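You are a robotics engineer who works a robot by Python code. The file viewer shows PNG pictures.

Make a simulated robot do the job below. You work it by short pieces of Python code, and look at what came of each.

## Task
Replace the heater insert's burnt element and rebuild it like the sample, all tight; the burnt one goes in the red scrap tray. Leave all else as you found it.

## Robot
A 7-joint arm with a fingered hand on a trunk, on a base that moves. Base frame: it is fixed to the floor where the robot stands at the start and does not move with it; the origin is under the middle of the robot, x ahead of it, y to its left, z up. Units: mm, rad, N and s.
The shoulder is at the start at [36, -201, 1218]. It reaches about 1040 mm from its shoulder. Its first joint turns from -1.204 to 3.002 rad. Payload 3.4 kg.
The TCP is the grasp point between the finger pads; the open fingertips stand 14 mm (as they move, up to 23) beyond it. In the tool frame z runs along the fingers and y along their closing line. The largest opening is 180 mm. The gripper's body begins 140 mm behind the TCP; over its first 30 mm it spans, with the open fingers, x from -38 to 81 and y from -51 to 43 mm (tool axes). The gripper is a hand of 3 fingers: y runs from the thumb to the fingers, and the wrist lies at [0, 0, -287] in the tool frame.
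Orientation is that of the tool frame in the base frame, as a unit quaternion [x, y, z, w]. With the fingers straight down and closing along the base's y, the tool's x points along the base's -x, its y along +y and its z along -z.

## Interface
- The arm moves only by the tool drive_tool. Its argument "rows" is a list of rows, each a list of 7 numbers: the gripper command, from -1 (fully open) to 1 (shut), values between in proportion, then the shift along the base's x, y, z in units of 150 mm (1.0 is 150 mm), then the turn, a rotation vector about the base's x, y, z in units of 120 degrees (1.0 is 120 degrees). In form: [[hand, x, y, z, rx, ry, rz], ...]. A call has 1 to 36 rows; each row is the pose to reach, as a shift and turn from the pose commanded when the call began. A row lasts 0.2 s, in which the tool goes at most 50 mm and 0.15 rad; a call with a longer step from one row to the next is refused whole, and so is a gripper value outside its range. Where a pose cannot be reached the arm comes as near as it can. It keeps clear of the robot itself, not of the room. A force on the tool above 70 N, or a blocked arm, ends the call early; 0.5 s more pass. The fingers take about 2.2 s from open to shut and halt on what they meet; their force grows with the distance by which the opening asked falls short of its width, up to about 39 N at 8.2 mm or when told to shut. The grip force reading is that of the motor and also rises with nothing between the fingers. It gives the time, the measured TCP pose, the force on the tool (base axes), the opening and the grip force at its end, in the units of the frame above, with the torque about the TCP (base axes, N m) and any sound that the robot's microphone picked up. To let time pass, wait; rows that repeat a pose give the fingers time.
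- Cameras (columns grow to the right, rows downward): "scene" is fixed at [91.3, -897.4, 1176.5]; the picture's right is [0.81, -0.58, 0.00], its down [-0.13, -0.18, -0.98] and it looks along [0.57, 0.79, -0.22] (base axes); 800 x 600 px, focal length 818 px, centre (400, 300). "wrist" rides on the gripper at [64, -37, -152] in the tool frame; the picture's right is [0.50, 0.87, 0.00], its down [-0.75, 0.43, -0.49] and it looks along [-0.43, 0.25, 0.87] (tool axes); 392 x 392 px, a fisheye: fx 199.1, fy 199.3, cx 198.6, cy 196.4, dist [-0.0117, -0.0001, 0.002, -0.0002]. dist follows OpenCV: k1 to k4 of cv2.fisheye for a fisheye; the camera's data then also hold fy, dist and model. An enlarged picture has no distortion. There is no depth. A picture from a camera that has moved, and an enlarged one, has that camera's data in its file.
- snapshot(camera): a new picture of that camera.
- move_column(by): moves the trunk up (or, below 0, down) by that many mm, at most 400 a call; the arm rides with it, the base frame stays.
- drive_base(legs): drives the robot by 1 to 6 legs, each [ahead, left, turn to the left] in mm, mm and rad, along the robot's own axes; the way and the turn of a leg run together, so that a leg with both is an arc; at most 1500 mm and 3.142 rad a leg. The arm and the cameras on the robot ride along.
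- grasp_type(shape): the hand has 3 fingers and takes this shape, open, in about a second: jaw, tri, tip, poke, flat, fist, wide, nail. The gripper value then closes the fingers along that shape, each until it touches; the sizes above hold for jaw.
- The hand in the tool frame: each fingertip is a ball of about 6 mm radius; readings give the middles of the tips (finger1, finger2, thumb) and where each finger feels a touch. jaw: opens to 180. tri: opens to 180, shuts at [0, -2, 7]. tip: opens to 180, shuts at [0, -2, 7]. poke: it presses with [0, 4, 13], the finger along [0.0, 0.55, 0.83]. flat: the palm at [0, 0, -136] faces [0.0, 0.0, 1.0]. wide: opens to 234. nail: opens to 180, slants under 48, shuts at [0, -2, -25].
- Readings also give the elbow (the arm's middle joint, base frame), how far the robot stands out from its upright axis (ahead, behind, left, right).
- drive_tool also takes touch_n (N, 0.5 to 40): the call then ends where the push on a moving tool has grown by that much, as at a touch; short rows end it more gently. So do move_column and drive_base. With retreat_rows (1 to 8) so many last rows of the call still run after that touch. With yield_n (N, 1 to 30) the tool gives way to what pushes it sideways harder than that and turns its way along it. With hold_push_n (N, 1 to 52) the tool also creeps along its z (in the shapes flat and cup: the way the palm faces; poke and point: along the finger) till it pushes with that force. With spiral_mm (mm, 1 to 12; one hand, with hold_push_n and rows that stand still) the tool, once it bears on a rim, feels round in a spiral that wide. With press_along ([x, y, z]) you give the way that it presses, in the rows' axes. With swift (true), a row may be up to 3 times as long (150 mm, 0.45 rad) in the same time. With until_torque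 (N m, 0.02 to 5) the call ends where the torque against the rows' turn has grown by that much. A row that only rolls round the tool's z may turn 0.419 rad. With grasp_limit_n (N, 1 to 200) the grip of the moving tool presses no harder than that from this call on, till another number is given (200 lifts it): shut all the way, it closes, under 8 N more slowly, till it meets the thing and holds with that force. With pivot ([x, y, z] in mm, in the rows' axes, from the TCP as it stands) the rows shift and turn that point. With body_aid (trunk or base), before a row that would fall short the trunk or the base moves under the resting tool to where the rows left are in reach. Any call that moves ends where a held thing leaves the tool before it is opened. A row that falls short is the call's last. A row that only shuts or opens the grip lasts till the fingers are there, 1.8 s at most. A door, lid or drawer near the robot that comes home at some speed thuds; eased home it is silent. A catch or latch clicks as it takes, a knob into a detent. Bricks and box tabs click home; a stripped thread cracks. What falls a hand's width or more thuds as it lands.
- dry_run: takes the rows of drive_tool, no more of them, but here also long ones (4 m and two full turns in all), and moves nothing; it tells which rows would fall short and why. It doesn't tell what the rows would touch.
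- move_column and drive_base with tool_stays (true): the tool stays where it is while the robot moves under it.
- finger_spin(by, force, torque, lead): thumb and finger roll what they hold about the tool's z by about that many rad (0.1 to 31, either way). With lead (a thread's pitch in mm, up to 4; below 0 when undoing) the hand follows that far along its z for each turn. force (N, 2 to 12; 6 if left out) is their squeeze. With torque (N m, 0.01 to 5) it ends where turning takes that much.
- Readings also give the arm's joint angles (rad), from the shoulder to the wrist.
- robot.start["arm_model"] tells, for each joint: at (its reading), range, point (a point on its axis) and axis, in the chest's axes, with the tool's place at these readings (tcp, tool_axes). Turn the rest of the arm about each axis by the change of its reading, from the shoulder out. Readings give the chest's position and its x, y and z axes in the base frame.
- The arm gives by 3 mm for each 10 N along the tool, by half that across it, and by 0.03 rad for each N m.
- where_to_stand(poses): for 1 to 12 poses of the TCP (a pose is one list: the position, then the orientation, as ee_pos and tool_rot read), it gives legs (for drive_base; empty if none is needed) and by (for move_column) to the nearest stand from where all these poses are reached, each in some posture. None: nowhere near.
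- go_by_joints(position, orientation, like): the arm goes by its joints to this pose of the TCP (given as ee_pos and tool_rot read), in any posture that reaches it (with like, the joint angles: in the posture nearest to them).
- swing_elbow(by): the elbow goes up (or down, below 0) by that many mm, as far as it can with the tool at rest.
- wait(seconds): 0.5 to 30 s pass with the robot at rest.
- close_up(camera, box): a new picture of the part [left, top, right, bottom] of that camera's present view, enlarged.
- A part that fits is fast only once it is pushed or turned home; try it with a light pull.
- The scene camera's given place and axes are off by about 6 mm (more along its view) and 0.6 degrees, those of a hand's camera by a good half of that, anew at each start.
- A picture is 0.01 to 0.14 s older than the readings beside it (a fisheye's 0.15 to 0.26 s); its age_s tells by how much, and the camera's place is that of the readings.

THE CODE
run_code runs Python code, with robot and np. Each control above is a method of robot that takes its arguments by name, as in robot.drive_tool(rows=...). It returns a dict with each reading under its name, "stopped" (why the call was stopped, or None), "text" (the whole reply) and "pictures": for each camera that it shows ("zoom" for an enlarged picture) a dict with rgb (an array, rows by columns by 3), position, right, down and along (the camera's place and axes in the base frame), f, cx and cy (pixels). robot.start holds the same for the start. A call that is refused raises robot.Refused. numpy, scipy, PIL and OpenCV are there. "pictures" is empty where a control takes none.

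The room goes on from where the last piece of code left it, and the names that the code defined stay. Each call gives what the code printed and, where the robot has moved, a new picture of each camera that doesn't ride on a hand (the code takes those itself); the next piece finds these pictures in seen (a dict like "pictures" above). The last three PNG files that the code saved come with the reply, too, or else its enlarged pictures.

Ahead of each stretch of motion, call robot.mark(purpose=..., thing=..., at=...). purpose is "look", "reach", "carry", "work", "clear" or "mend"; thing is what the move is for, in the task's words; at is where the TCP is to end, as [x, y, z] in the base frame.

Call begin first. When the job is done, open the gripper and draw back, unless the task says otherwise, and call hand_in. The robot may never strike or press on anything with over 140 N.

Request:
begin()

```text
The code runs in /workdir/runs/start0.
t: 0.0
ee_pos: [350.8, 94.4, 1180.0]
tool_rot: [0.0, 1.0, 0.0, -0.001]
force: [-0.3, -0.2, -0.1]
wrist_torque: [-0.03, 0.02, 0.0]
width: 179.6
gripper_force: 0.1
shape: jaw
fingertips: [[83.0, 47.7, 7.3], [-83.0, 47.9, 6.7], [0.8, -96.2, 6.3]]
joint angles: [1.869, 0.164, -1.045, 2.03, 2.068, -1.941, 0.456]
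elbow: [406.0, -235.3, 1325.8]
trunk travel left (down, up): [-325.0, 217.0]
robot x, y, heading: [0.9, 1.2, -0.0]
stands out: [488.0, 256.0, 239.0, 318.0]
chest position: [19.2, -2.6, 1218.6]
chest axes: [[0.9985, 0.0001, -0.0552], [0.0, 1.0, 0.002], [0.0552, -0.002, 0.9985]]
at 0 s; pictures: scene
```

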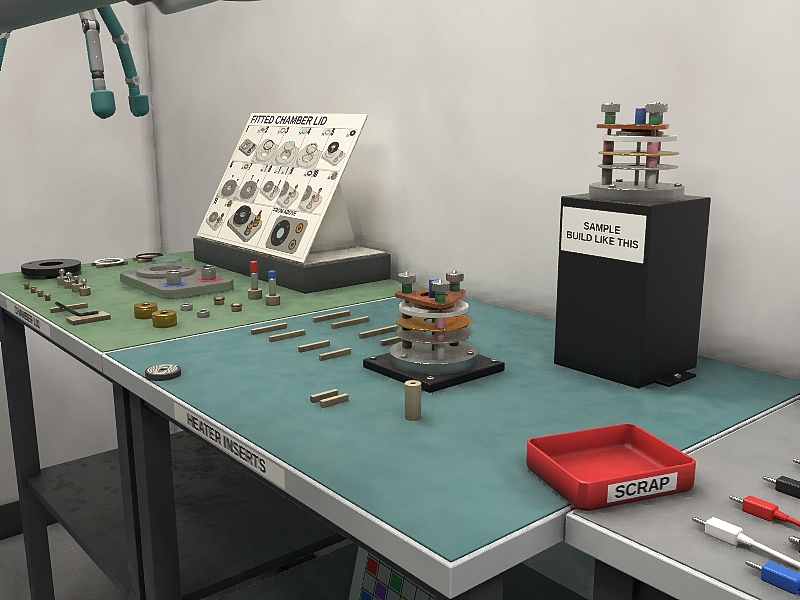

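```python
from PIL import Image
print(robot.start.keys())
print(robot.start['arm_model'])
def save(p,name):
    Image.fromarray(p['rgb']).save(name)
r=robot.close_up(camera='scene',box=[360,255,510,395]); save(r['pictures']['zoom'],'a.png'); print(r['pictures']['zoom']['rgb'].shape, {k:v for k,v in r['pictures']['zoom'].items() if k!='rgb'})
r=robot.close_up(camera='scene',box=[570,90,700,210]); save(r['pictures']['zoom'],'b.png')
r=robot.snapshot(camera='wrist'); save(r['pictures']['wrist'],'c.png'); print({k:v for k,v in r['pictures']['wrist'].items() if k!='rgb'})
```

```text
dict_keys(['stopped', 'text', 't', 'ee_pos', 'tool_rot', 'force', 'wrist_torque', 'width', 'gripper_force', 'shape', 'fingertips', 'joint angles', 'elbow', 'trunk travel left (down, up)', 'robot x, y, heading', 'stands out', 'chest position', 'chest axes', 'pictures', 'arm_model'])
{'at': [1.8689, 0.16424, -1.04632, 2.02964, 2.06769, -1.94081, 0.45483], 'range': [[-1.15192, 2.96706], [-0.40143, 2.56563], [-2.56563, 2.56563], [0.03491, 2.51327], [-2.86234, 2.86234], [-2.00713, 2.00713], [-3.00197, 3.00197]], 'point': [[16.3, -123.7, 0.7], [16.3, -198.6, 0.8], [125.0, -217.4, 34.7], [378.4, -233.9, 130.2], [356.5, -131.1, 184.1], [312.4, 100.7, 268.4], [315.5, 100.5, 213.5]], 'axis': [[-0.0001, -1.0, 0.002], [0.2967, -0.0019, -0.955], [0.9421, -0.1631, 0.293], [-0.335, -0.4924, 0.8033], [-0.4292, 0.8387, 0.3351], [0.8971, 0.4391, 0.0499], [0.057, -0.0031, -0.9984]], 'slides': [False, False, False, False, False, False, False], 'tcp': [328.8, 99.8, -18.4], 'tool_axes': [[-0.9984, 0.0002, -0.057], [0.0004, 1.0, -0.003], [0.057, -0.0031, -0.9984]]}
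(600, 800, 3) {'position': array([  91.3, -897.4, 1176.5]), 'right': array([ 0.8142, -0.5806,  0.    ]), 'down': array([-0.1274, -0.1787, -0.9756]), 'along': array([ 0.5665,  0.7943, -0.2195]), 'f': 3505.8, 'cx': 250.0, 'cy': 192.9, 'age_s': 0.114}
{'position': array([ 285.4,   57.8, 1333.6]), 'right': array([-0.5006,  0.8657,  0.0021]), 'down': array([0.7541, 0.435 , 0.492 ]), 'along': array([ 0.4251,  0.2479, -0.8706]), 'f': 199.1, 'cx': 198.6, 'cy': 196.4, 'fy': 199.3, 'dist': array([-0.0117, -0.0001,  0.002 , -0.0002]), 'model': 'fisheye', 'age_s': 0.196}
at 0 s; pictures: a.png, b.png, c.png
```

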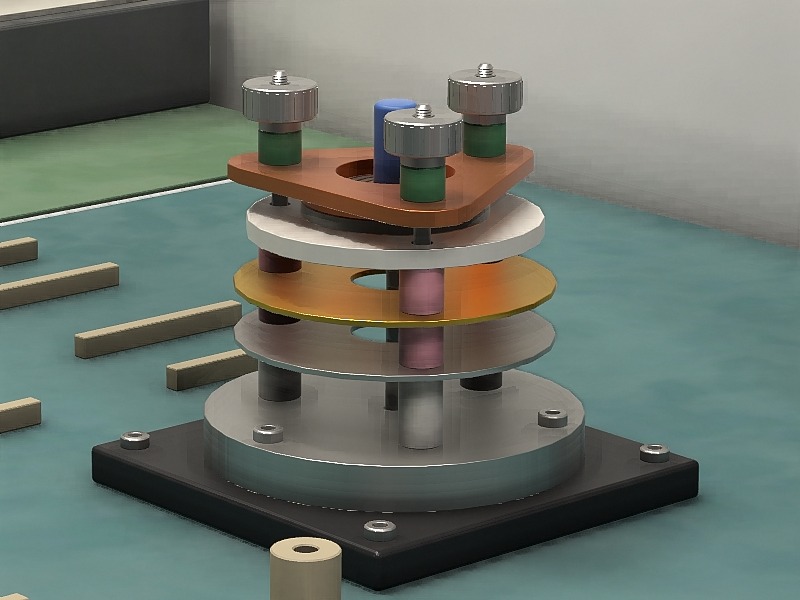

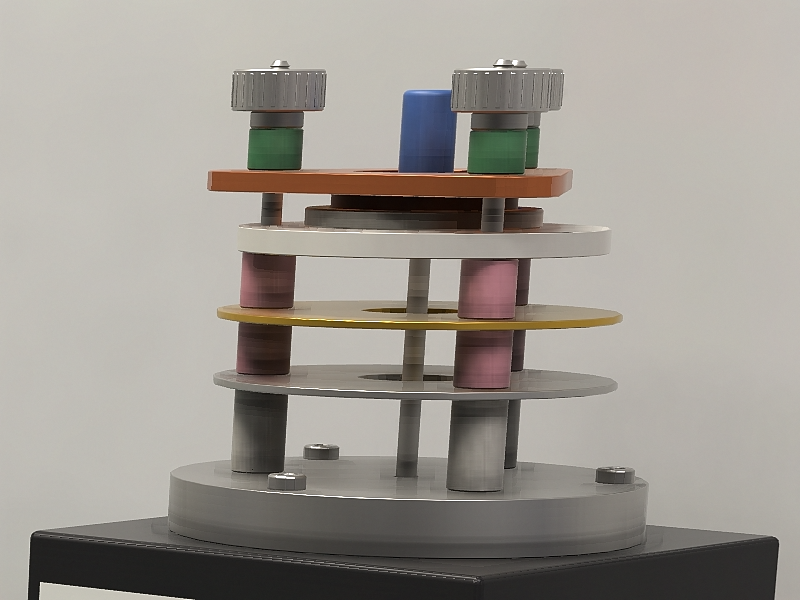

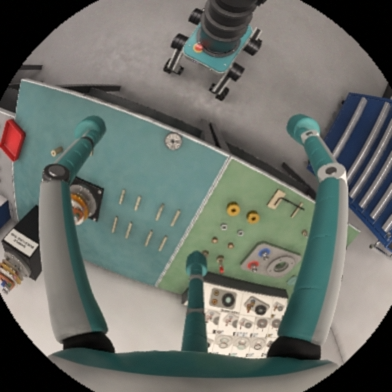

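```python
def zoom(cam,box,name):
    r=robot.close_up(camera=cam,box=box); p=r['pictures']['zoom']; save(p,name); return p
z1=zoom('scene',[120,290,420,440],'a.png')
z2=zoom('scene',[130,345,210,400],'b.png')
z3=zoom('wrist',[10,110,210,310],'c.png')
print({k:v for k,v in z3.items() if k!='rgb'}, z3['rgb'].shape)
```

```text
{'position': array([ 285.4,   57.8, 1333.6]), 'right': array([-0.5006,  0.8657,  0.0021]), 'down': array([0.7541, 0.435 , 0.492 ]), 'along': array([ 0.4251,  0.2479, -0.8706]), 'f': 214.5, 'cx': 377.9, 'cy': 160.5, 'age_s': 0.196} (392, 392, 3)
at 0 s; pictures: a.png, b.png, c.png
```

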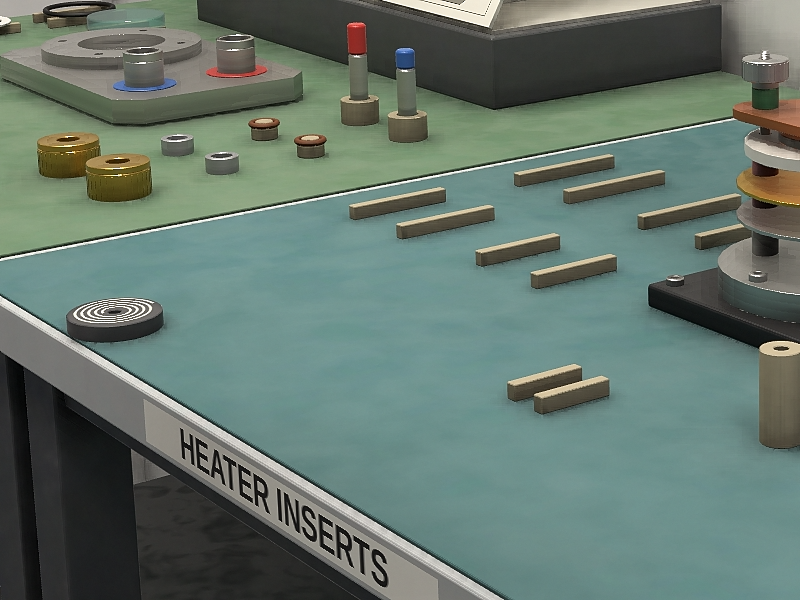

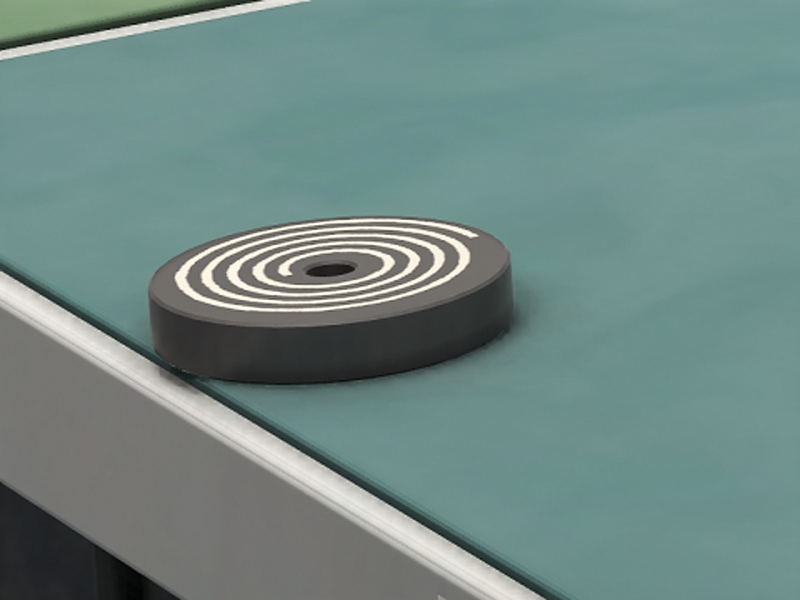

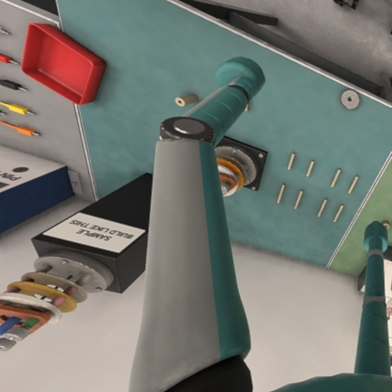

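```python
z1=zoom('scene',[390,262,478,328],'a.png')
z2=zoom('scene',[592,96,680,162],'b.png')
z3=zoom('scene',[390,310,478,376],'c.png')
```

```text
at 0 s; pictures: a.png, b.png, c.png
```

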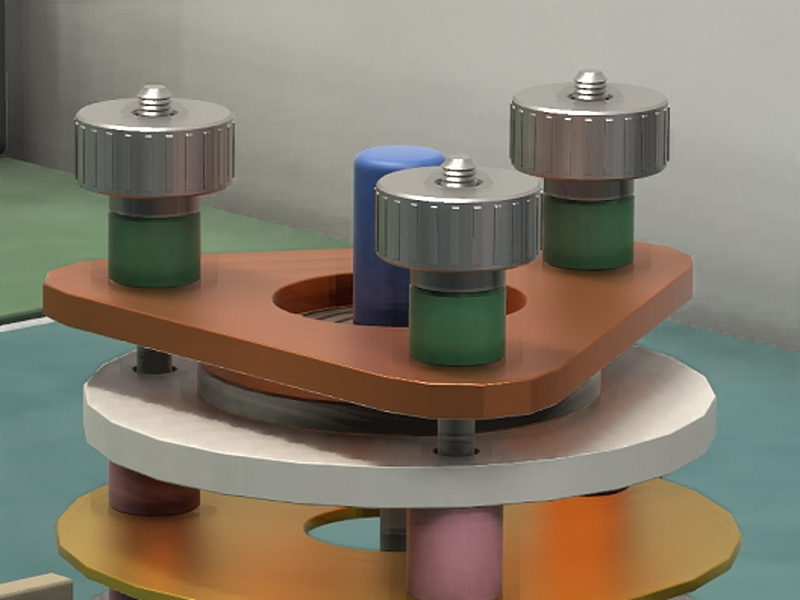

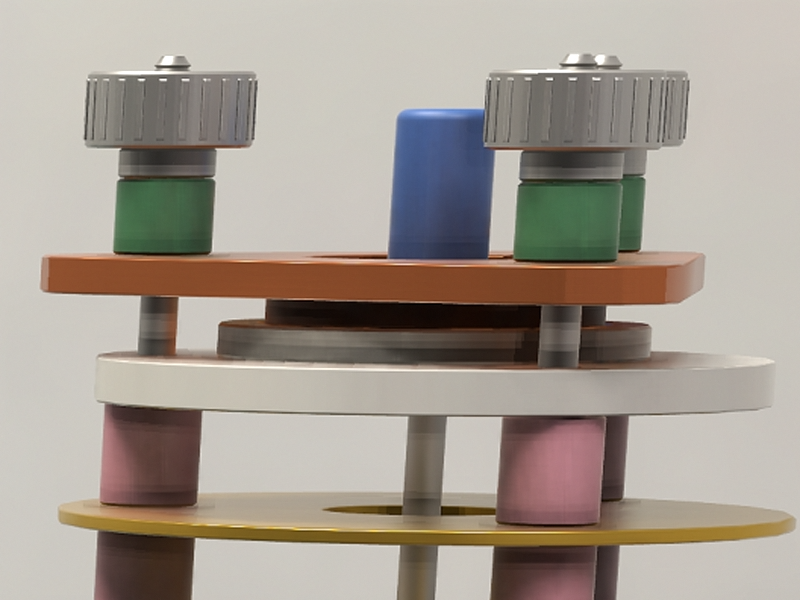

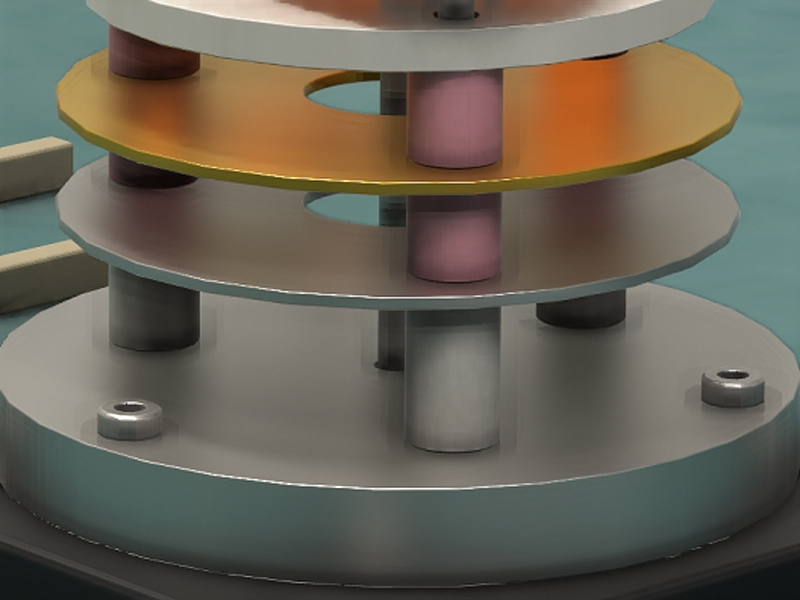

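```python
import cv2
from scipy.spatial.transform import Rotation as R
np.set_printoptions(precision=2,suppress=True,linewidth=160)
def ray(p,u,v):
    if p.get('model')=='fisheye':
        K=np.array([[p['f'],0,p['cx']],[0,p['fy'],p['cy']],[0,0,1.]])
        x,y=cv2.fisheye.undistortPoints(np.array([[[u,v]]],float),K,np.array(p['dist'],float))[0,0]
    else:
        x,y=(u-p['cx'])/p['f'],(v-p['cy'])/p['f']
    d=np.array(p['along'])+x*np.array(p['right'])+y*np.array(p['down'])
    return np.array(p['position'],float),d/np.linalg.norm(d)
def tri(*rs):
    A=np.zeros((3,3));b=np.zeros(3)
    for o,d in rs:
        M=np.eye(3)-np.outer(d,d);A+=M;b+=M@o
    X=np.linalg.solve(A,b)
    return X,[round(float(np.linalg.norm(np.cross(X-o,d))),2) for o,d in rs]
def onz(p,u,v,z):
    o,d=ray(p,u,v); return o+d*(z-o[2])/d[2]
def proj(p,X):
    d=np.array(X,float)-p['position']; c=np.array([d@p['right'],d@p['down'],d@p['along']])
    if p.get('model')=='fisheye':
        r=np.hypot(c[0],c[1]); th=np.arctan2(r,c[2]); k=p['dist']
        t=th*(1+k[0]*th**2+k[1]*th**4+k[2]*th**6+k[3]*th**8)
        return np.array([p['cx']+p['f']*t*c[0]/r,p['cy']+p['fy']*t*c[1]/r])
    return np.array([p['cx']+p['f']*c[0]/c[2],p['cy']+p['f']*c[1]/c[2]])
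def big(p,name,s=2):
    im=Image.fromarray(p['rgb']); im.resize((im.width*s,im.height*s),Image.LANCZOS).save(name)
S0=robot.start['pictures']['scene']
W0=robot.snapshot(camera='wrist')['pictures']['wrist']
wa=zoom('wrist',[143,111,203,171],'a.png'); big(wa,'a.png')
wb=zoom('wrist',[100,175,190,265],'b.png'); big(wb,'b.png')
wc=zoom('wrist',[0,105,100,205],'c.png'); big(wc,'c.png')
```

```text
at 0 s; pictures: a.png, b.png, c.png
```

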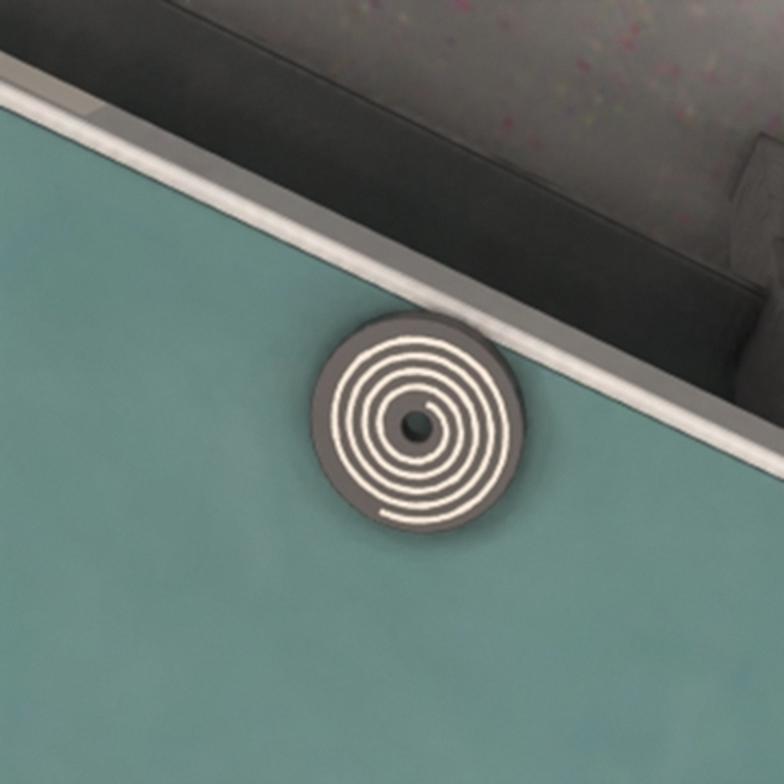

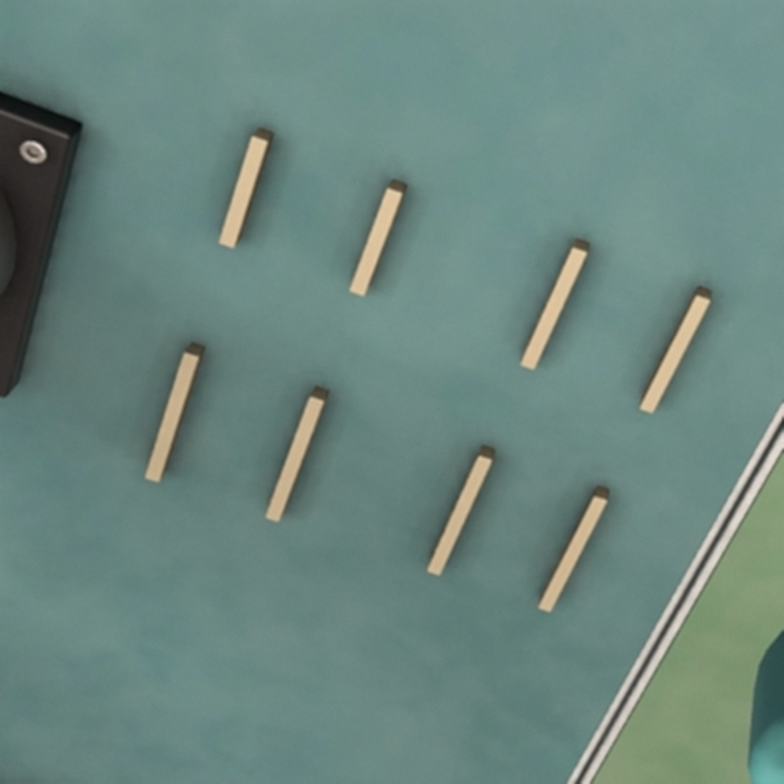

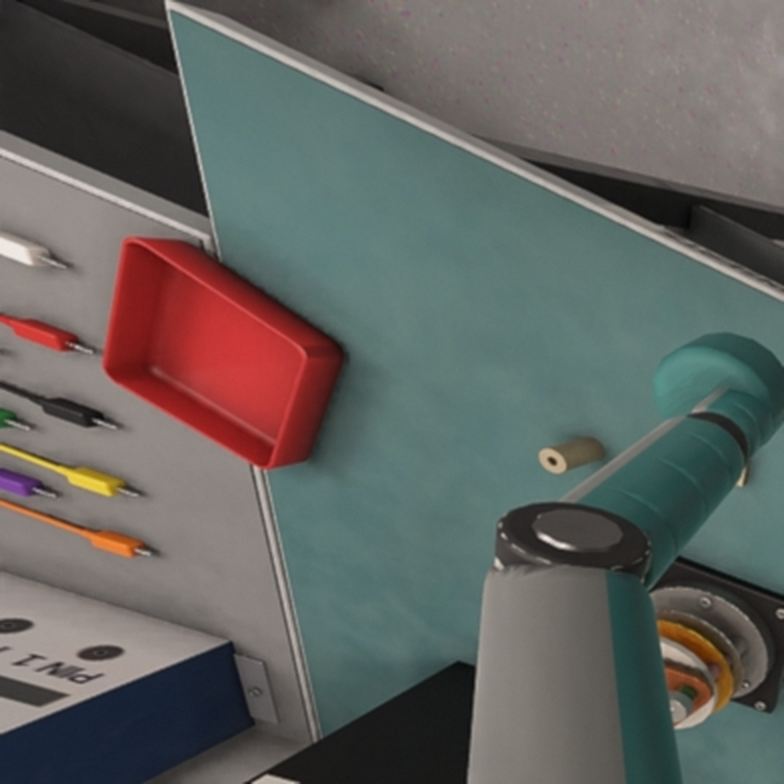

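```python
def rb(p,u,v,s=2): return ray(p,(u+.5)/s-.5,(v+.5)/s-.5)
ze=zoom('scene',[130,345,210,400],'x.png')
zr=zoom('scene',[120,290,420,440],'x.png')
zi=zoom('scene',[360,255,510,395],'x.png')
print('elem',tri(ray(ze,330,268),rb(wa,416,426)))
print('holder',tri(ray(zi,305,549),rb(wc,552,461)))
print('screw',tri(ray(zi,134,436),rb(wb,32,152)))
# rails: near-end top centres
print('rail1',tri(ray(zr,534,274),rb(wb,260,139)), tri(ray(zr,614,256),rb(wb,227,245)))
print('rail2',tri(ray(zr,479,251),rb(wb,395,191)), tri(ray(zr,556,235),rb(wb,357,293)))
print('rail3',tri(ray(zr,400,226),rb(wb,578,250)), tri(ray(zr,491,207),rb(wb,528,367)))
print('rail4',tri(ray(zr,352,206),rb(wb,701,297)), tri(ray(zr,442,189),rb(wb,647,411)))
for p in (ze,zr,zi,wa): print({k:v for k,v in p.items() if k in('f','cx','cy')},p['rgb'].shape)
za=zoom('scene',[295,365,435,430],'a.png')
zb=zoom('scene',[510,410,710,520],'b.png')
```

```text
elem (array([413.47,  61.98, 870.22]), [1.67, 1.67])
holder (array([ 580.85, -232.57,  899.56]), [1.46, 1.46])
screw (array([640.99, -64.84, 876.96]), [2.07, 2.07])
rail1 (array([601.69,   1.08, 869.75]), [2.29, 2.29]) (array([650.3 ,   5.07, 869.57]), [2.56, 2.56])
rail2 (array([597.53,  49.87, 870.67]), [2.59, 2.59]) (array([645.49,  53.91, 870.49]), [2.33, 2.33])
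rail3 (array([587.16, 117.09, 870.72]), [2.34, 2.34]) (array([644.95, 122.82, 870.77]), [2.52, 2.52])
rail4 (array([582.29, 165.15, 872.09]), [2.44, 2.44]) (array([640.62, 171.51, 871.51]), [2.48, 2.48])
{'f': 8180.3, 'cx': 2700.0, 'cy': -425.0} (600, 800, 3)
{'f': 2181.4, 'cx': 746.7, 'cy': 126.7} (600, 800, 3)
{'f': 3505.8, 'cx': 250.0, 'cy': 192.9} (600, 800, 3)
{'f': 1141.2, 'cx': 357.8, 'cy': 538.3} (392, 392, 3)
at 0 s; pictures: x.png, a.png, b.png
```

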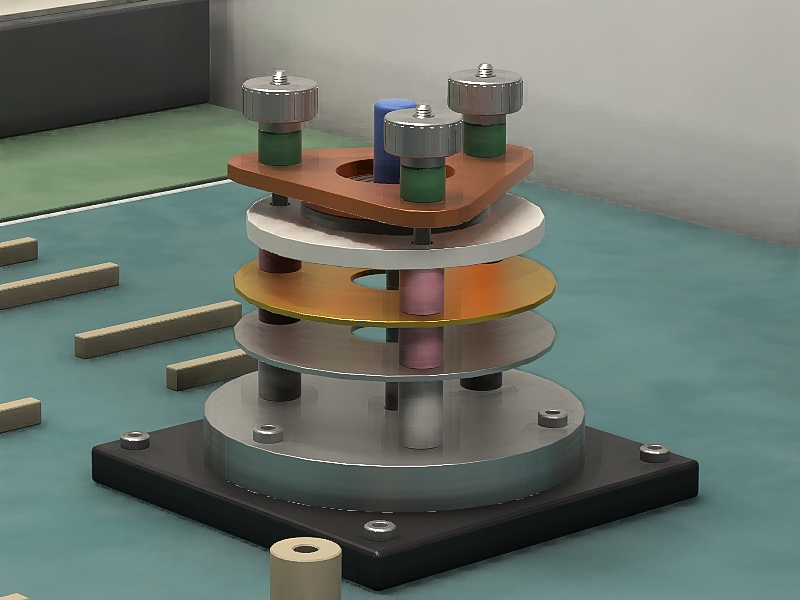

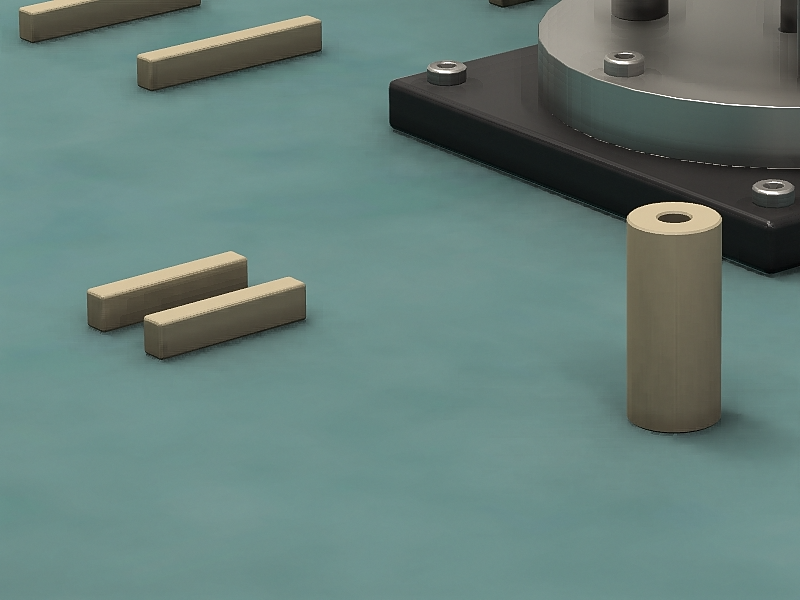

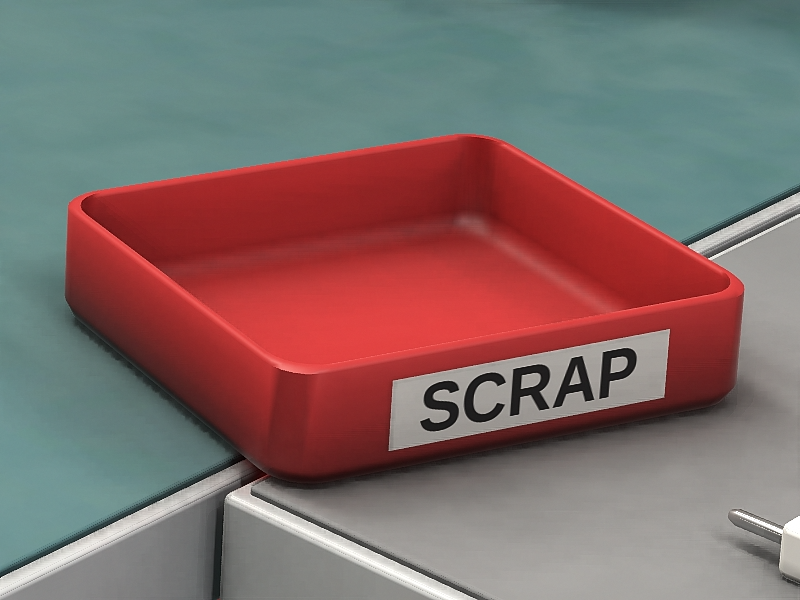

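```python
s1=onz(zi,134,436,876);s2=onz(zi,379,523,876);s3=onz(zi,654,449,876)
print(s1,s2,s3,np.linalg.norm(s1-s2),np.linalg.norm(s3-s2),(s1-s2)@(s3-s2)); C=(s1+s3)/2;print('C',C)
def zat(p,u,v,xy):
    o,d=ray(p,u,v); t=((np.array(xy[:2])-o[:2])@d[:2])/(d[:2]@d[:2]); return o+t*d
print('pin base',zat(zi,391,408,C),'pin top',zat(zi,396,104,C))
for z in (975,980,985,990):
    P=[onz(zi,*uv,z) for uv in ((280,71),(424,105),(485,65))]
    print(z,P,np.mean(P,0),[round(np.linalg.norm(P[i]-P[i-1]),1) for i in range(3)])
for uv in ((72,200),(290,370),(740,285),(475,135)): print('tray',onz(zb,*uv,890))
print('smallrails',[onz(za,*uv,870) for uv in ((95,292),(238,253),(153,318),(297,279))])
print('holder',zat(za,674,217,[580.85,-232.57]),zat(za,674,417,[580.85,-232.57]))
print('el',onz(ze,149,295,870),onz(ze,512,250,870))
print(np.linalg.norm(onz(wa,310/2,426/2,870)-onz(wa,522/2,426/2,870)))
```

```text
[646.7  -59.04 876.  ] [ 655.38 -167.66  876.  ] [ 764.11 -159.15  876.  ] 108.9741423612765 109.06568769515228 -18.847129093571887
C [ 705.4  -109.09  876.  ]
pin base [ 705.01 -108.79  886.62] pin top [ 705.51 -109.18  978.33]
975 [array([718.78, -33.6 , 975.  ]), array([ 721.62, -101.93,  975.  ]), array([776.88, -62.62, 975.  ])] [739.09 -66.05 975.  ] [np.float64(64.9), np.float64(68.4), np.float64(67.8)]
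980 [array([703.21, -55.03, 980.  ]), array([ 705.97, -121.67,  980.  ]), array([759.87, -83.33, 980.  ])] [723.02 -86.68 980.  ] [np.float64(63.3), np.float64(66.7), np.float64(66.1)]
985 [array([687.64, -76.47, 985.  ]), array([ 690.33, -141.41,  985.  ]), array([ 742.86, -104.05,  985.  ])] [ 706.94 -107.31  985.  ] [np.float64(61.7), np.float64(65.0), np.float64(64.5)]
990 [array([672.07, -97.9 , 990.  ]), array([ 674.69, -161.15,  990.  ]), array([ 725.84, -124.76,  990.  ])] [ 690.87 -127.94  990.  ] [np.float64(60.1), np.float64(63.3), np.float64(62.8)]
tray [ 589.55 -398.58  890.  ]
tray [ 562.99 -487.86  890.  ]
tray [ 672.22 -514.97  890.  ]
tray [ 696.09 -425.29  890.  ]
smallrails [array([ 516.58, -130.43,  870.  ]), array([ 551.62, -126.58,  870.  ]), array([ 518.26, -150.09,  870.  ]), array([ 552.93, -146.9 ,  870.  ])]
holder [ 581.8  -233.27  900.76] [ 581.91 -233.35  861.51]
el [393.8   65.78 870.  ] [436.84  57.7  870.  ]
42.577097588566815
at 0 s; pictures: none, as the robot has not moved
```

```python
zf=zoom('scene',[0,0,200,150],'a.png')
st=robot.start
Rt=R.from_quat(st['tool_rot'])
for f in st['fingertips']:
    X=np.array(st['ee_pos'])+Rt.apply(f); print(X,proj(zf,X),proj(W0,X))
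big(W0,'b.png')
print(st['text'])
```

```text
[ 267.79  142.1  1172.87] [-24.09 477.04] [292.22 132.32]
[ 433.79  142.3  1173.13] [558.67 474.97] [197.34 256.53]
[ 349.99   -1.8  1173.7 ] [420.94 474.83] [101.53 131.95]
t: 0.0
ee_pos: [350.8, 94.4, 1180.0]
tool_rot: [0.0, 1.0, 0.0, -0.001]
force: [-0.3, -0.2, -0.1]
wrist_torque: [-0.03, 0.02, 0.0]
width: 179.6
gripper_force: 0.1
shape: jaw
fingertips: [[83.0, 47.7, 7.3], [-83.0, 47.9, 6.7], [0.8, -96.2, 6.3]]
joint angles: [1.869, 0.164, -1.045, 2.03, 2.068, -1.941, 0.456]
elbow: [406.0, -235.3, 1325.8]
trunk travel left (down, up): [-325.0, 217.0]
robot x, y, heading: [0.9, 1.2, -0.0]
stands out: [488.0, 256.0, 239.0, 318.0]
chest position: [19.2, -2.6, 1218.6]
chest axes: [[0.9985, 0.0001, -0.0552], [0.0, 1.0, 0.002], [0.0552, -0.002, 0.9985]]
at 0 s; pictures: a.png, b.png
```

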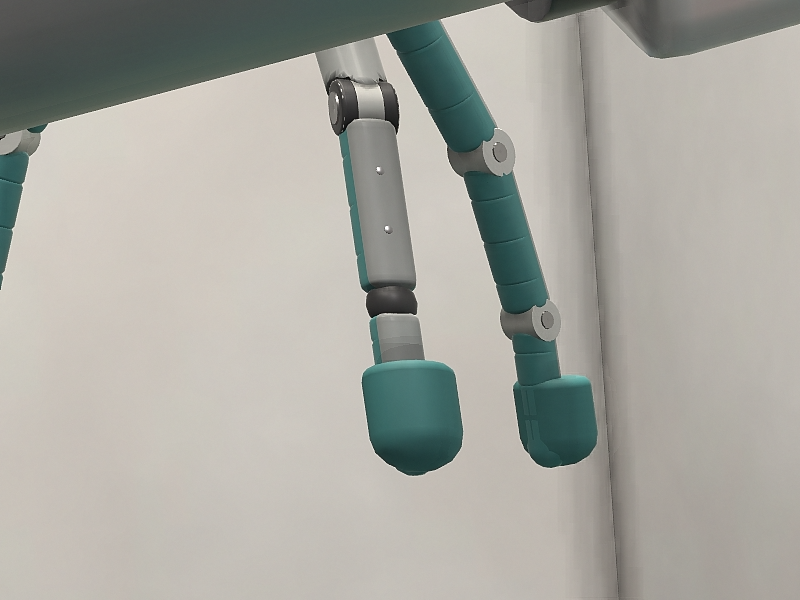

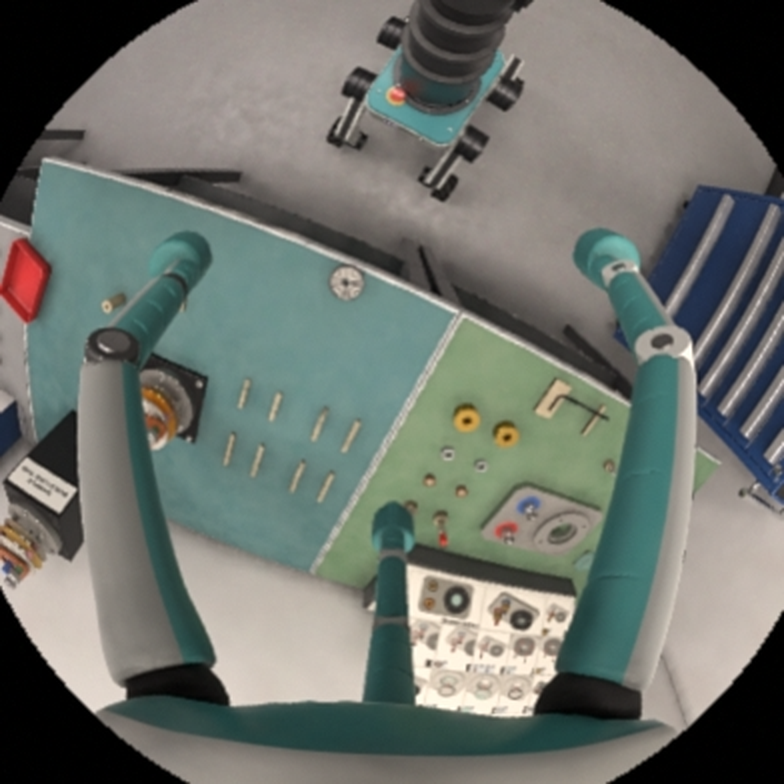

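```python
ST={'r':robot.start}
def upd(r): ST['r']=r; return r
def pos(): return np.array(ST['r']['ee_pos'],float)
def rot(): return R.from_quat(ST['r']['tool_rot'])
def Rdown(yaw): return R.from_euler('z',yaw,degrees=True)*R.from_quat([0,1,0,0])
def gw(w): return float(np.clip(1-w/90.,-1,1))
G={'g':-1.0}
def mkrows(way,yaw=None,g=None,step=40.,rstep=0.12,gspan=(0,1),rspan=(0,1),blend=25.,ease=True,nmin=1):
    p0=pos(); pts=[p0]+[np.array(w,float) for w in way]
    dense=[pts[0]]
    for i in range(1,len(pts)-1):
        a,b,c=pts[i-1],pts[i],pts[i+1]
        la,lc=np.linalg.norm(b-a),np.linalg.norm(c-b); d=min(blend,la/2,lc/2)
        if d<1e-6: continue
        s,e=b+(a-b)*d/la,b+(c-b)*d/lc
        for t in np.linspace(0,1,12): dense.append((1-t)**2*s+2*t*(1-t)*b+t*t*e)
    dense.append(pts[-1]); dense=np.array(dense)
    L=np.r_[0,np.cumsum(np.linalg.norm(np.diff(dense,axis=0),axis=1))]
    rv=np.zeros(3) if yaw is None else (Rdown(yaw)*rot().inv()).as_rotvec()
    k=1.3 if ease else 1.0
    n=int(max(nmin,np.ceil(k*L[-1]/step),np.ceil(k*np.linalg.norm(rv)/(rspan[1]-rspan[0])/rstep)))
    t=np.arange(1,n+1)/n
    if ease:
        tt=np.linspace(0,1,401); v=np.clip(np.minimum(tt,1-tt)/0.22,0,1); ss=np.cumsum(v); ss=(ss-ss[0])/(ss[-1]-ss[0]); s=np.interp(t,tt,ss)
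    else: s=t
    g0=G['g']; g1=g0 if g is None else g
    rows=[]
    for si in s:
        P=np.array([np.interp(si*L[-1],L,dense[:,j]) for j in range(3)])
        fg=np.clip((si-gspan[0])/(gspan[1]-gspan[0]),0,1); fr=np.clip((si-rspan[0])/(rspan[1]-rspan[0]),0,1)
        rows.append([float(g0+(g1-g0)*fg)]+[float(x) for x in (P-p0)/150]+[float(x) for x in rv*fr/np.radians(120)])
    return rows
def rep(r):
    e=(R.from_quat(r['tool_rot'])*R.from_quat([0,1,0,0]).inv()).as_euler('ZYX',degrees=True)
    print('t',r['t'],'stop',r['stopped'],'pos',r['ee_pos'],'ypr',e,'F',r['force'],'T',r['wrist_torque'],'w',r['width'],'gf',r['gripper_force'])
def drive(rows,**kw):
    r=upd(robot.drive_tool(rows=rows,**kw)); G['g']=rows[-1][0]; rep(r); return r
def go(way,yaw=None,g=None,kw={},**k): return drive(mkrows(way,yaw,g,**k),**kw)
YAW=34.0
for P in ([703,-112,1030],[703,-112,975],[703,-112,1090],[581,-233,960],[630,-455,880],[413,62,875],[622,27,880],[560,-60,875]):
    rows=mkrows([P],YAW,gw(30)); d=robot.dry_run(rows=rows); print(P,len(rows),d['text'])
```

```text
[703, -112, 1030] 15 every row is in reach
fingertips at the last pose, as now bent (base frame): [[605.0, -117.0, 1024.0], [743.0, -24.0, 1025.0], [755.0, -190.0, 1025.0]]
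[703, -112, 975] 15 every row is in reach
fingertips at the last pose, as now bent (base frame): [[605.0, -117.0, 969.0], [743.0, -24.0, 970.0], [755.0, -190.0, 970.0]]
[703, -112, 1090] 14 every row is in reach
fingertips at the last pose, as now bent (base frame): [[605.0, -117.0, 1084.0], [743.0, -24.0, 1085.0], [755.0, -190.0, 1085.0]]
[581, -233, 960] 15 every row is in reach
fingertips at the last pose, as now bent (base frame): [[483.0, -238.0, 954.0], [621.0, -145.0, 955.0], [633.0, -311.0, 955.0]]
[630, -455, 880] 23 every row is in reach
fingertips at the last pose, as now bent (base frame): [[532.0, -460.0, 874.0], [670.0, -367.0, 875.0], [682.0, -533.0, 875.0]]
[413, 62, 875] 11 every row is in reach
fingertips at the last pose, as now bent (base frame): [[315.0, 57.0, 869.0], [453.0, 150.0, 870.0], [465.0, -16.0, 870.0]]
[622, 27, 880] 14 every row is in reach
fingertips at the last pose, as now bent (base frame): [[524.0, 22.0, 874.0], [662.0, 115.0, 875.0], [674.0, -51.0, 875.0]]
[560, -60, 875] 14 every row is in reach
fingertips at the last pose, as now bent (base frame): [[462.0, -65.0, 869.0], [600.0, 28.0, 870.0], [612.0, -138.0, 870.0]]
at 0 s; pictures: scene
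```

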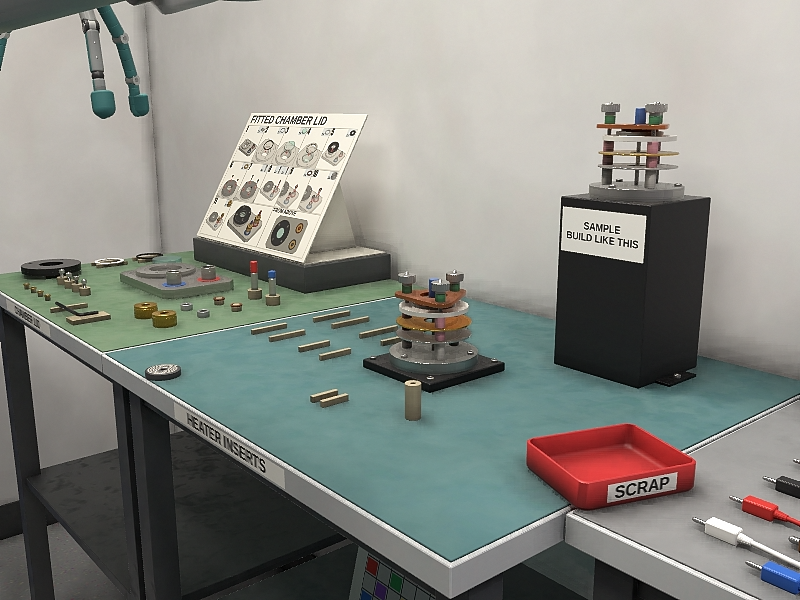

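```python
print([onz(S0,*uv,862) for uv in ((555,365),(638,388),(697,369))])
robot.mark(purpose='reach',thing='blue centre pin of the heater insert',at=[702,-113,1050])
r=upd(robot.grasp_type(shape='tip')); print(r['text'])
r=go([[702,-113,1050]],YAW,gw(60))
print(r['text'])
W1=robot.snapshot(camera='wrist')['pictures']['wrist']; big(W1,'a.png')
def zbox(cam_p,X,half,cam):
    u,v=proj(cam_p,X)
    if cam=='scene': return [u-half*4/3,v-half,u+half*4/3,v+half]
    return [u-half,v-half,u+half,v+half]
def wz(X,half,name='w.png',s=2):
    W=robot.snapshot(camera='wrist')['pictures']['wrist']
    p=robot.close_up(camera='wrist',box=[int(round(x)) for x in zbox(W,X,half,'wrist')])['pictures']['zoom']
    if name: big(p,name,s)
    return p
def sz(X,half,name='s.png'):
    p=robot.close_up(camera='scene',box=[int(round(x)) for x in zbox(S0,X,half,'scene')])['pictures']['zoom']
    if name: save(p,name)
    return p
w1=wz([702,-113,965],55,'b.png')
```

```text
[array([ 843.77, -187.89,  862.  ]), array([ 856.76, -309.85,  862.  ]), array([ 978.52, -305.05,  862.  ])]
t: 0.9
ee_pos: [350.3, 94.4, 1180.2]
tool_rot: [0.0, 1.0, 0.001, -0.001]
force: [-0.6, 0.0, 0.0]
wrist_torque: [-0.03, 0.03, 0.0]
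width: 179.6
gripper_force: 0.0
shape: tip
fingertips: [[83.0, 47.7, 7.3], [-83.0, 47.9, 6.7], [0.8, -96.2, 6.3]]
joint angles: [1.869, 0.164, -1.045, 2.03, 2.068, -1.941, 0.456]
elbow: [400.9, -240.1, 1326.4]
trunk travel left (down, up): [-325.0, 217.0]
robot x, y, heading: [0.9, 1.2, -0.0]
stands out: [488.0, 256.0, 239.0, 318.0]
chest position: [19.2, -2.6, 1218.6]
chest axes: [[0.9985, 0.0001, -0.0552], [0.0, 1.0, 0.002], [0.0552, -0.002, 0.9985]]
t 5.2 stop None pos [699.9, -111.7, 1049.6] ypr [34.08 -0.22 -0.07] F [-1.1, -0.6, 1.1] T [0.0, 0.0, 0.0] w 59.1 gf 0.0
t: 5.2
ee_pos: [699.9, -111.7, 1049.6]
tool_rot: [-0.293, 0.956, 0.0, 0.002]
force: [-1.1, -0.6, 1.1]
wrist_torque: [0.0, 0.0, 0.0]
width: 59.1
gripper_force: 0.0
shape: tip
fingertips: [[31.9, 18.2, 7.1], [-30.9, 18.0, 8.1], [-0.4, -34.4, 7.1]]
joint angles: [1.765, 0.394, -1.48, 1.278, 1.649, -1.747, -1.269]
elbow: [398.4, -319.2, 1276.5]
joints allow a turn about the tool's z of: [4.363, -1.571]
trunk travel left (down, up): [-325.0, 217.0]
robot x, y, heading: [0.9, 1.2, -0.0]
stands out: [751.0, 256.0, 239.0, 399.0]
chest position: [20.0, -4.0, 1219.1]
chest axes: [[0.9985, 0.0002, -0.055], [0.0, 1.0, 0.0031], [0.055, -0.0031, 0.9985]]
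at 5 s; pictures: scene, a.png, b.png
```

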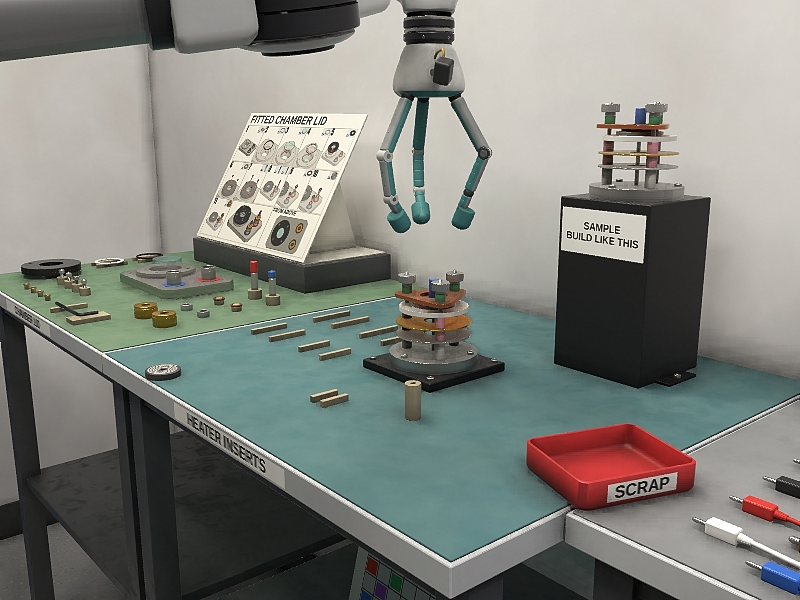

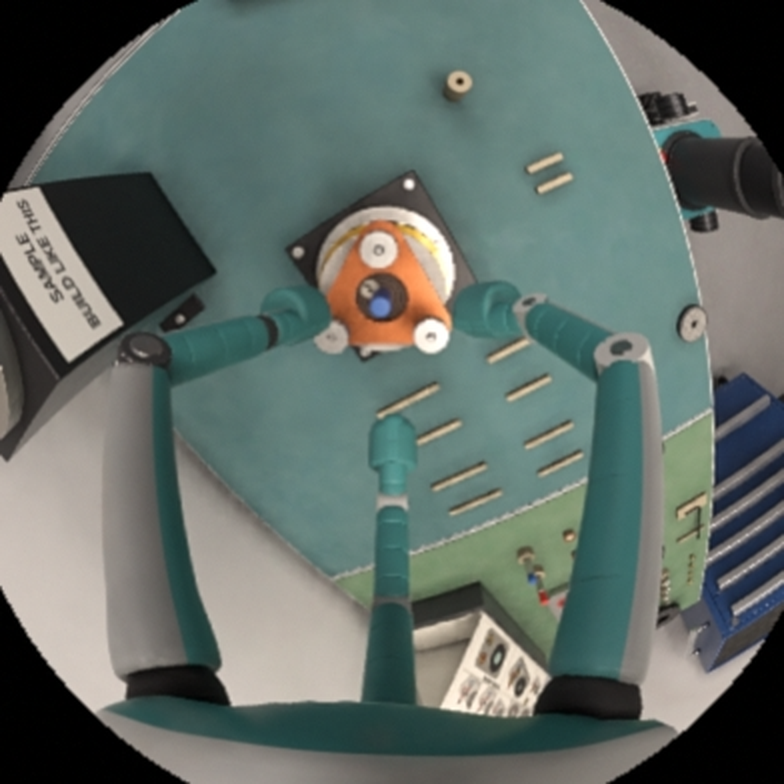

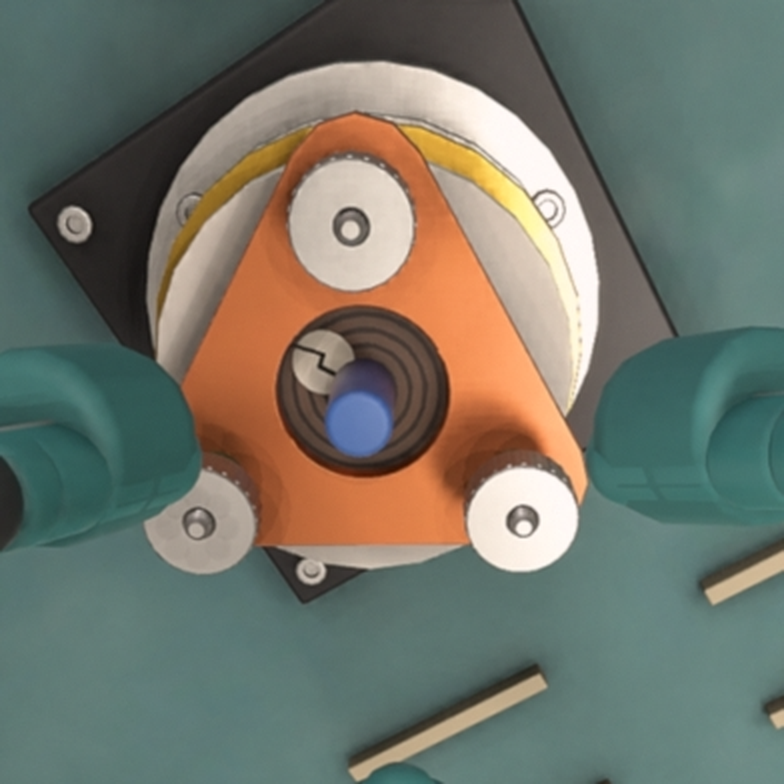

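```python
ST1=ST['r']
def tips(r=None):
    r=r or ST['r']; return np.array(r['ee_pos'])+R.from_quat(r['tool_rot']).apply(np.array(r['fingertips']))
s1f=sz([700,-112,1045],45,'a.png')
for X in tips(): print(X,proj(s1f,X))
w1a=wz([702,-113,975],36,'b.png')
w1b=wz([560,-190,880],45,'c.png')
print({k:v for k,v in w1a.items() if k!='rgb'})
```

```text
[ 663.31 -114.49 1042.36] [249.17 328.72]
[ 715.44  -79.47 1041.6 ] [362.43 290.02]
[ 719.53 -139.96 1042.54] [583.1  318.66]
{'position': array([ 665.7, -178.4, 1203.5]), 'right': array([-0.9 ,  0.44, -0.  ]), 'down': array([0.38, 0.78, 0.49]), 'along': array([ 0.22,  0.44, -0.87]), 'f': 1014.1, 'cx': 210.3, 'cy': 409.2, 'age_s': 0.179}
at 5 s; pictures: a.png, b.png, c.png
```

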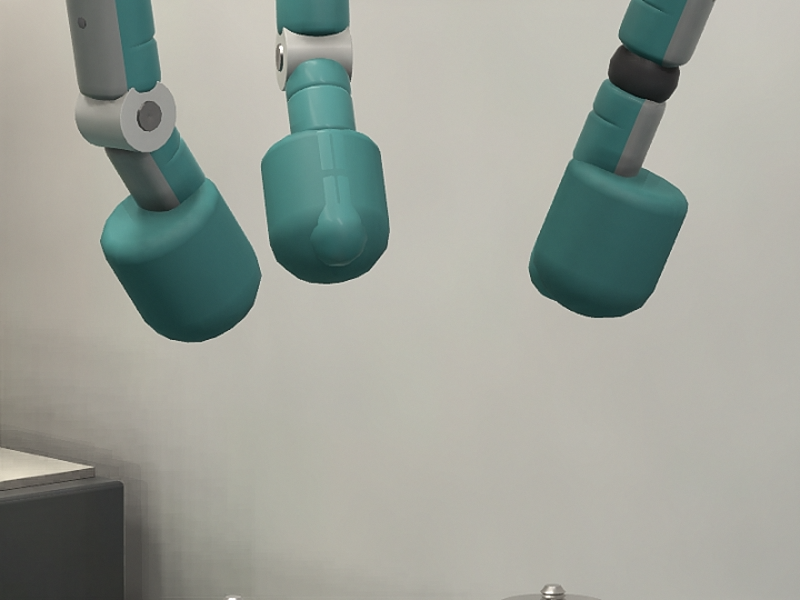

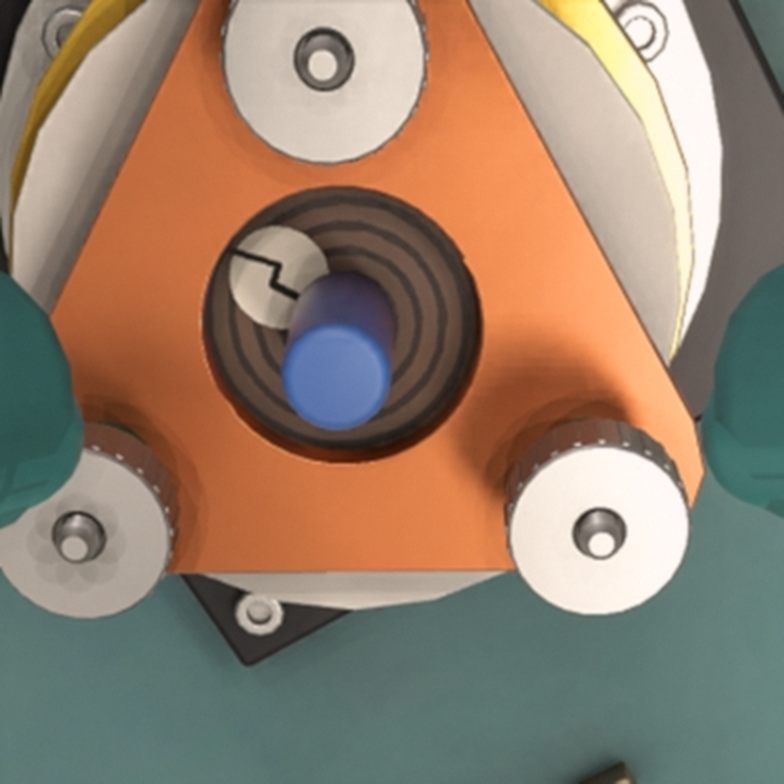

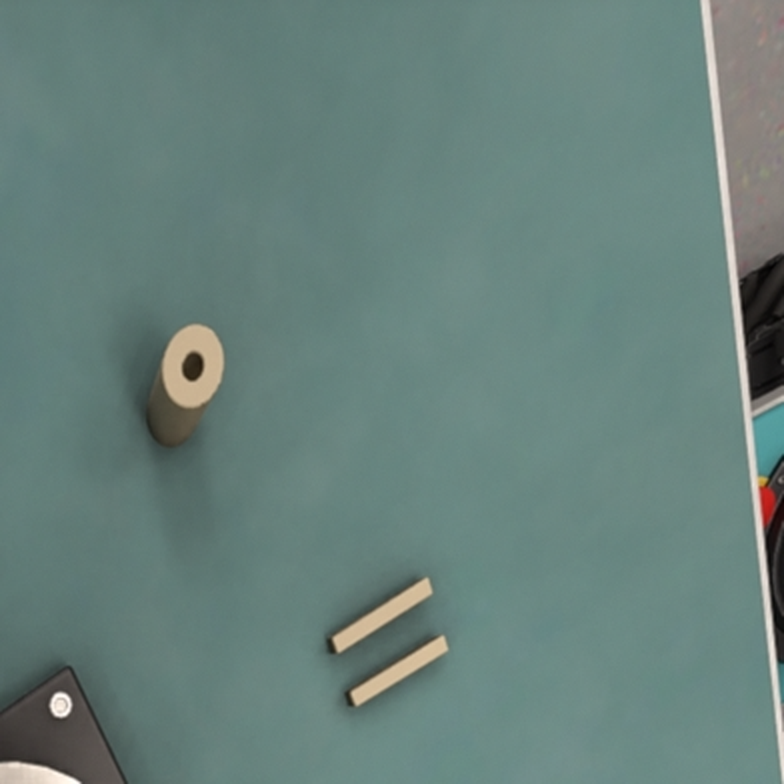

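```python
w1c=wz([620,70,870],40,'a.png')
w1d=wz([413,62,870],22,'b.png')
s1i=sz([705,-109,975],33,'c.png')
```

```text
at 5 s; pictures: a.png, b.png, c.png
```

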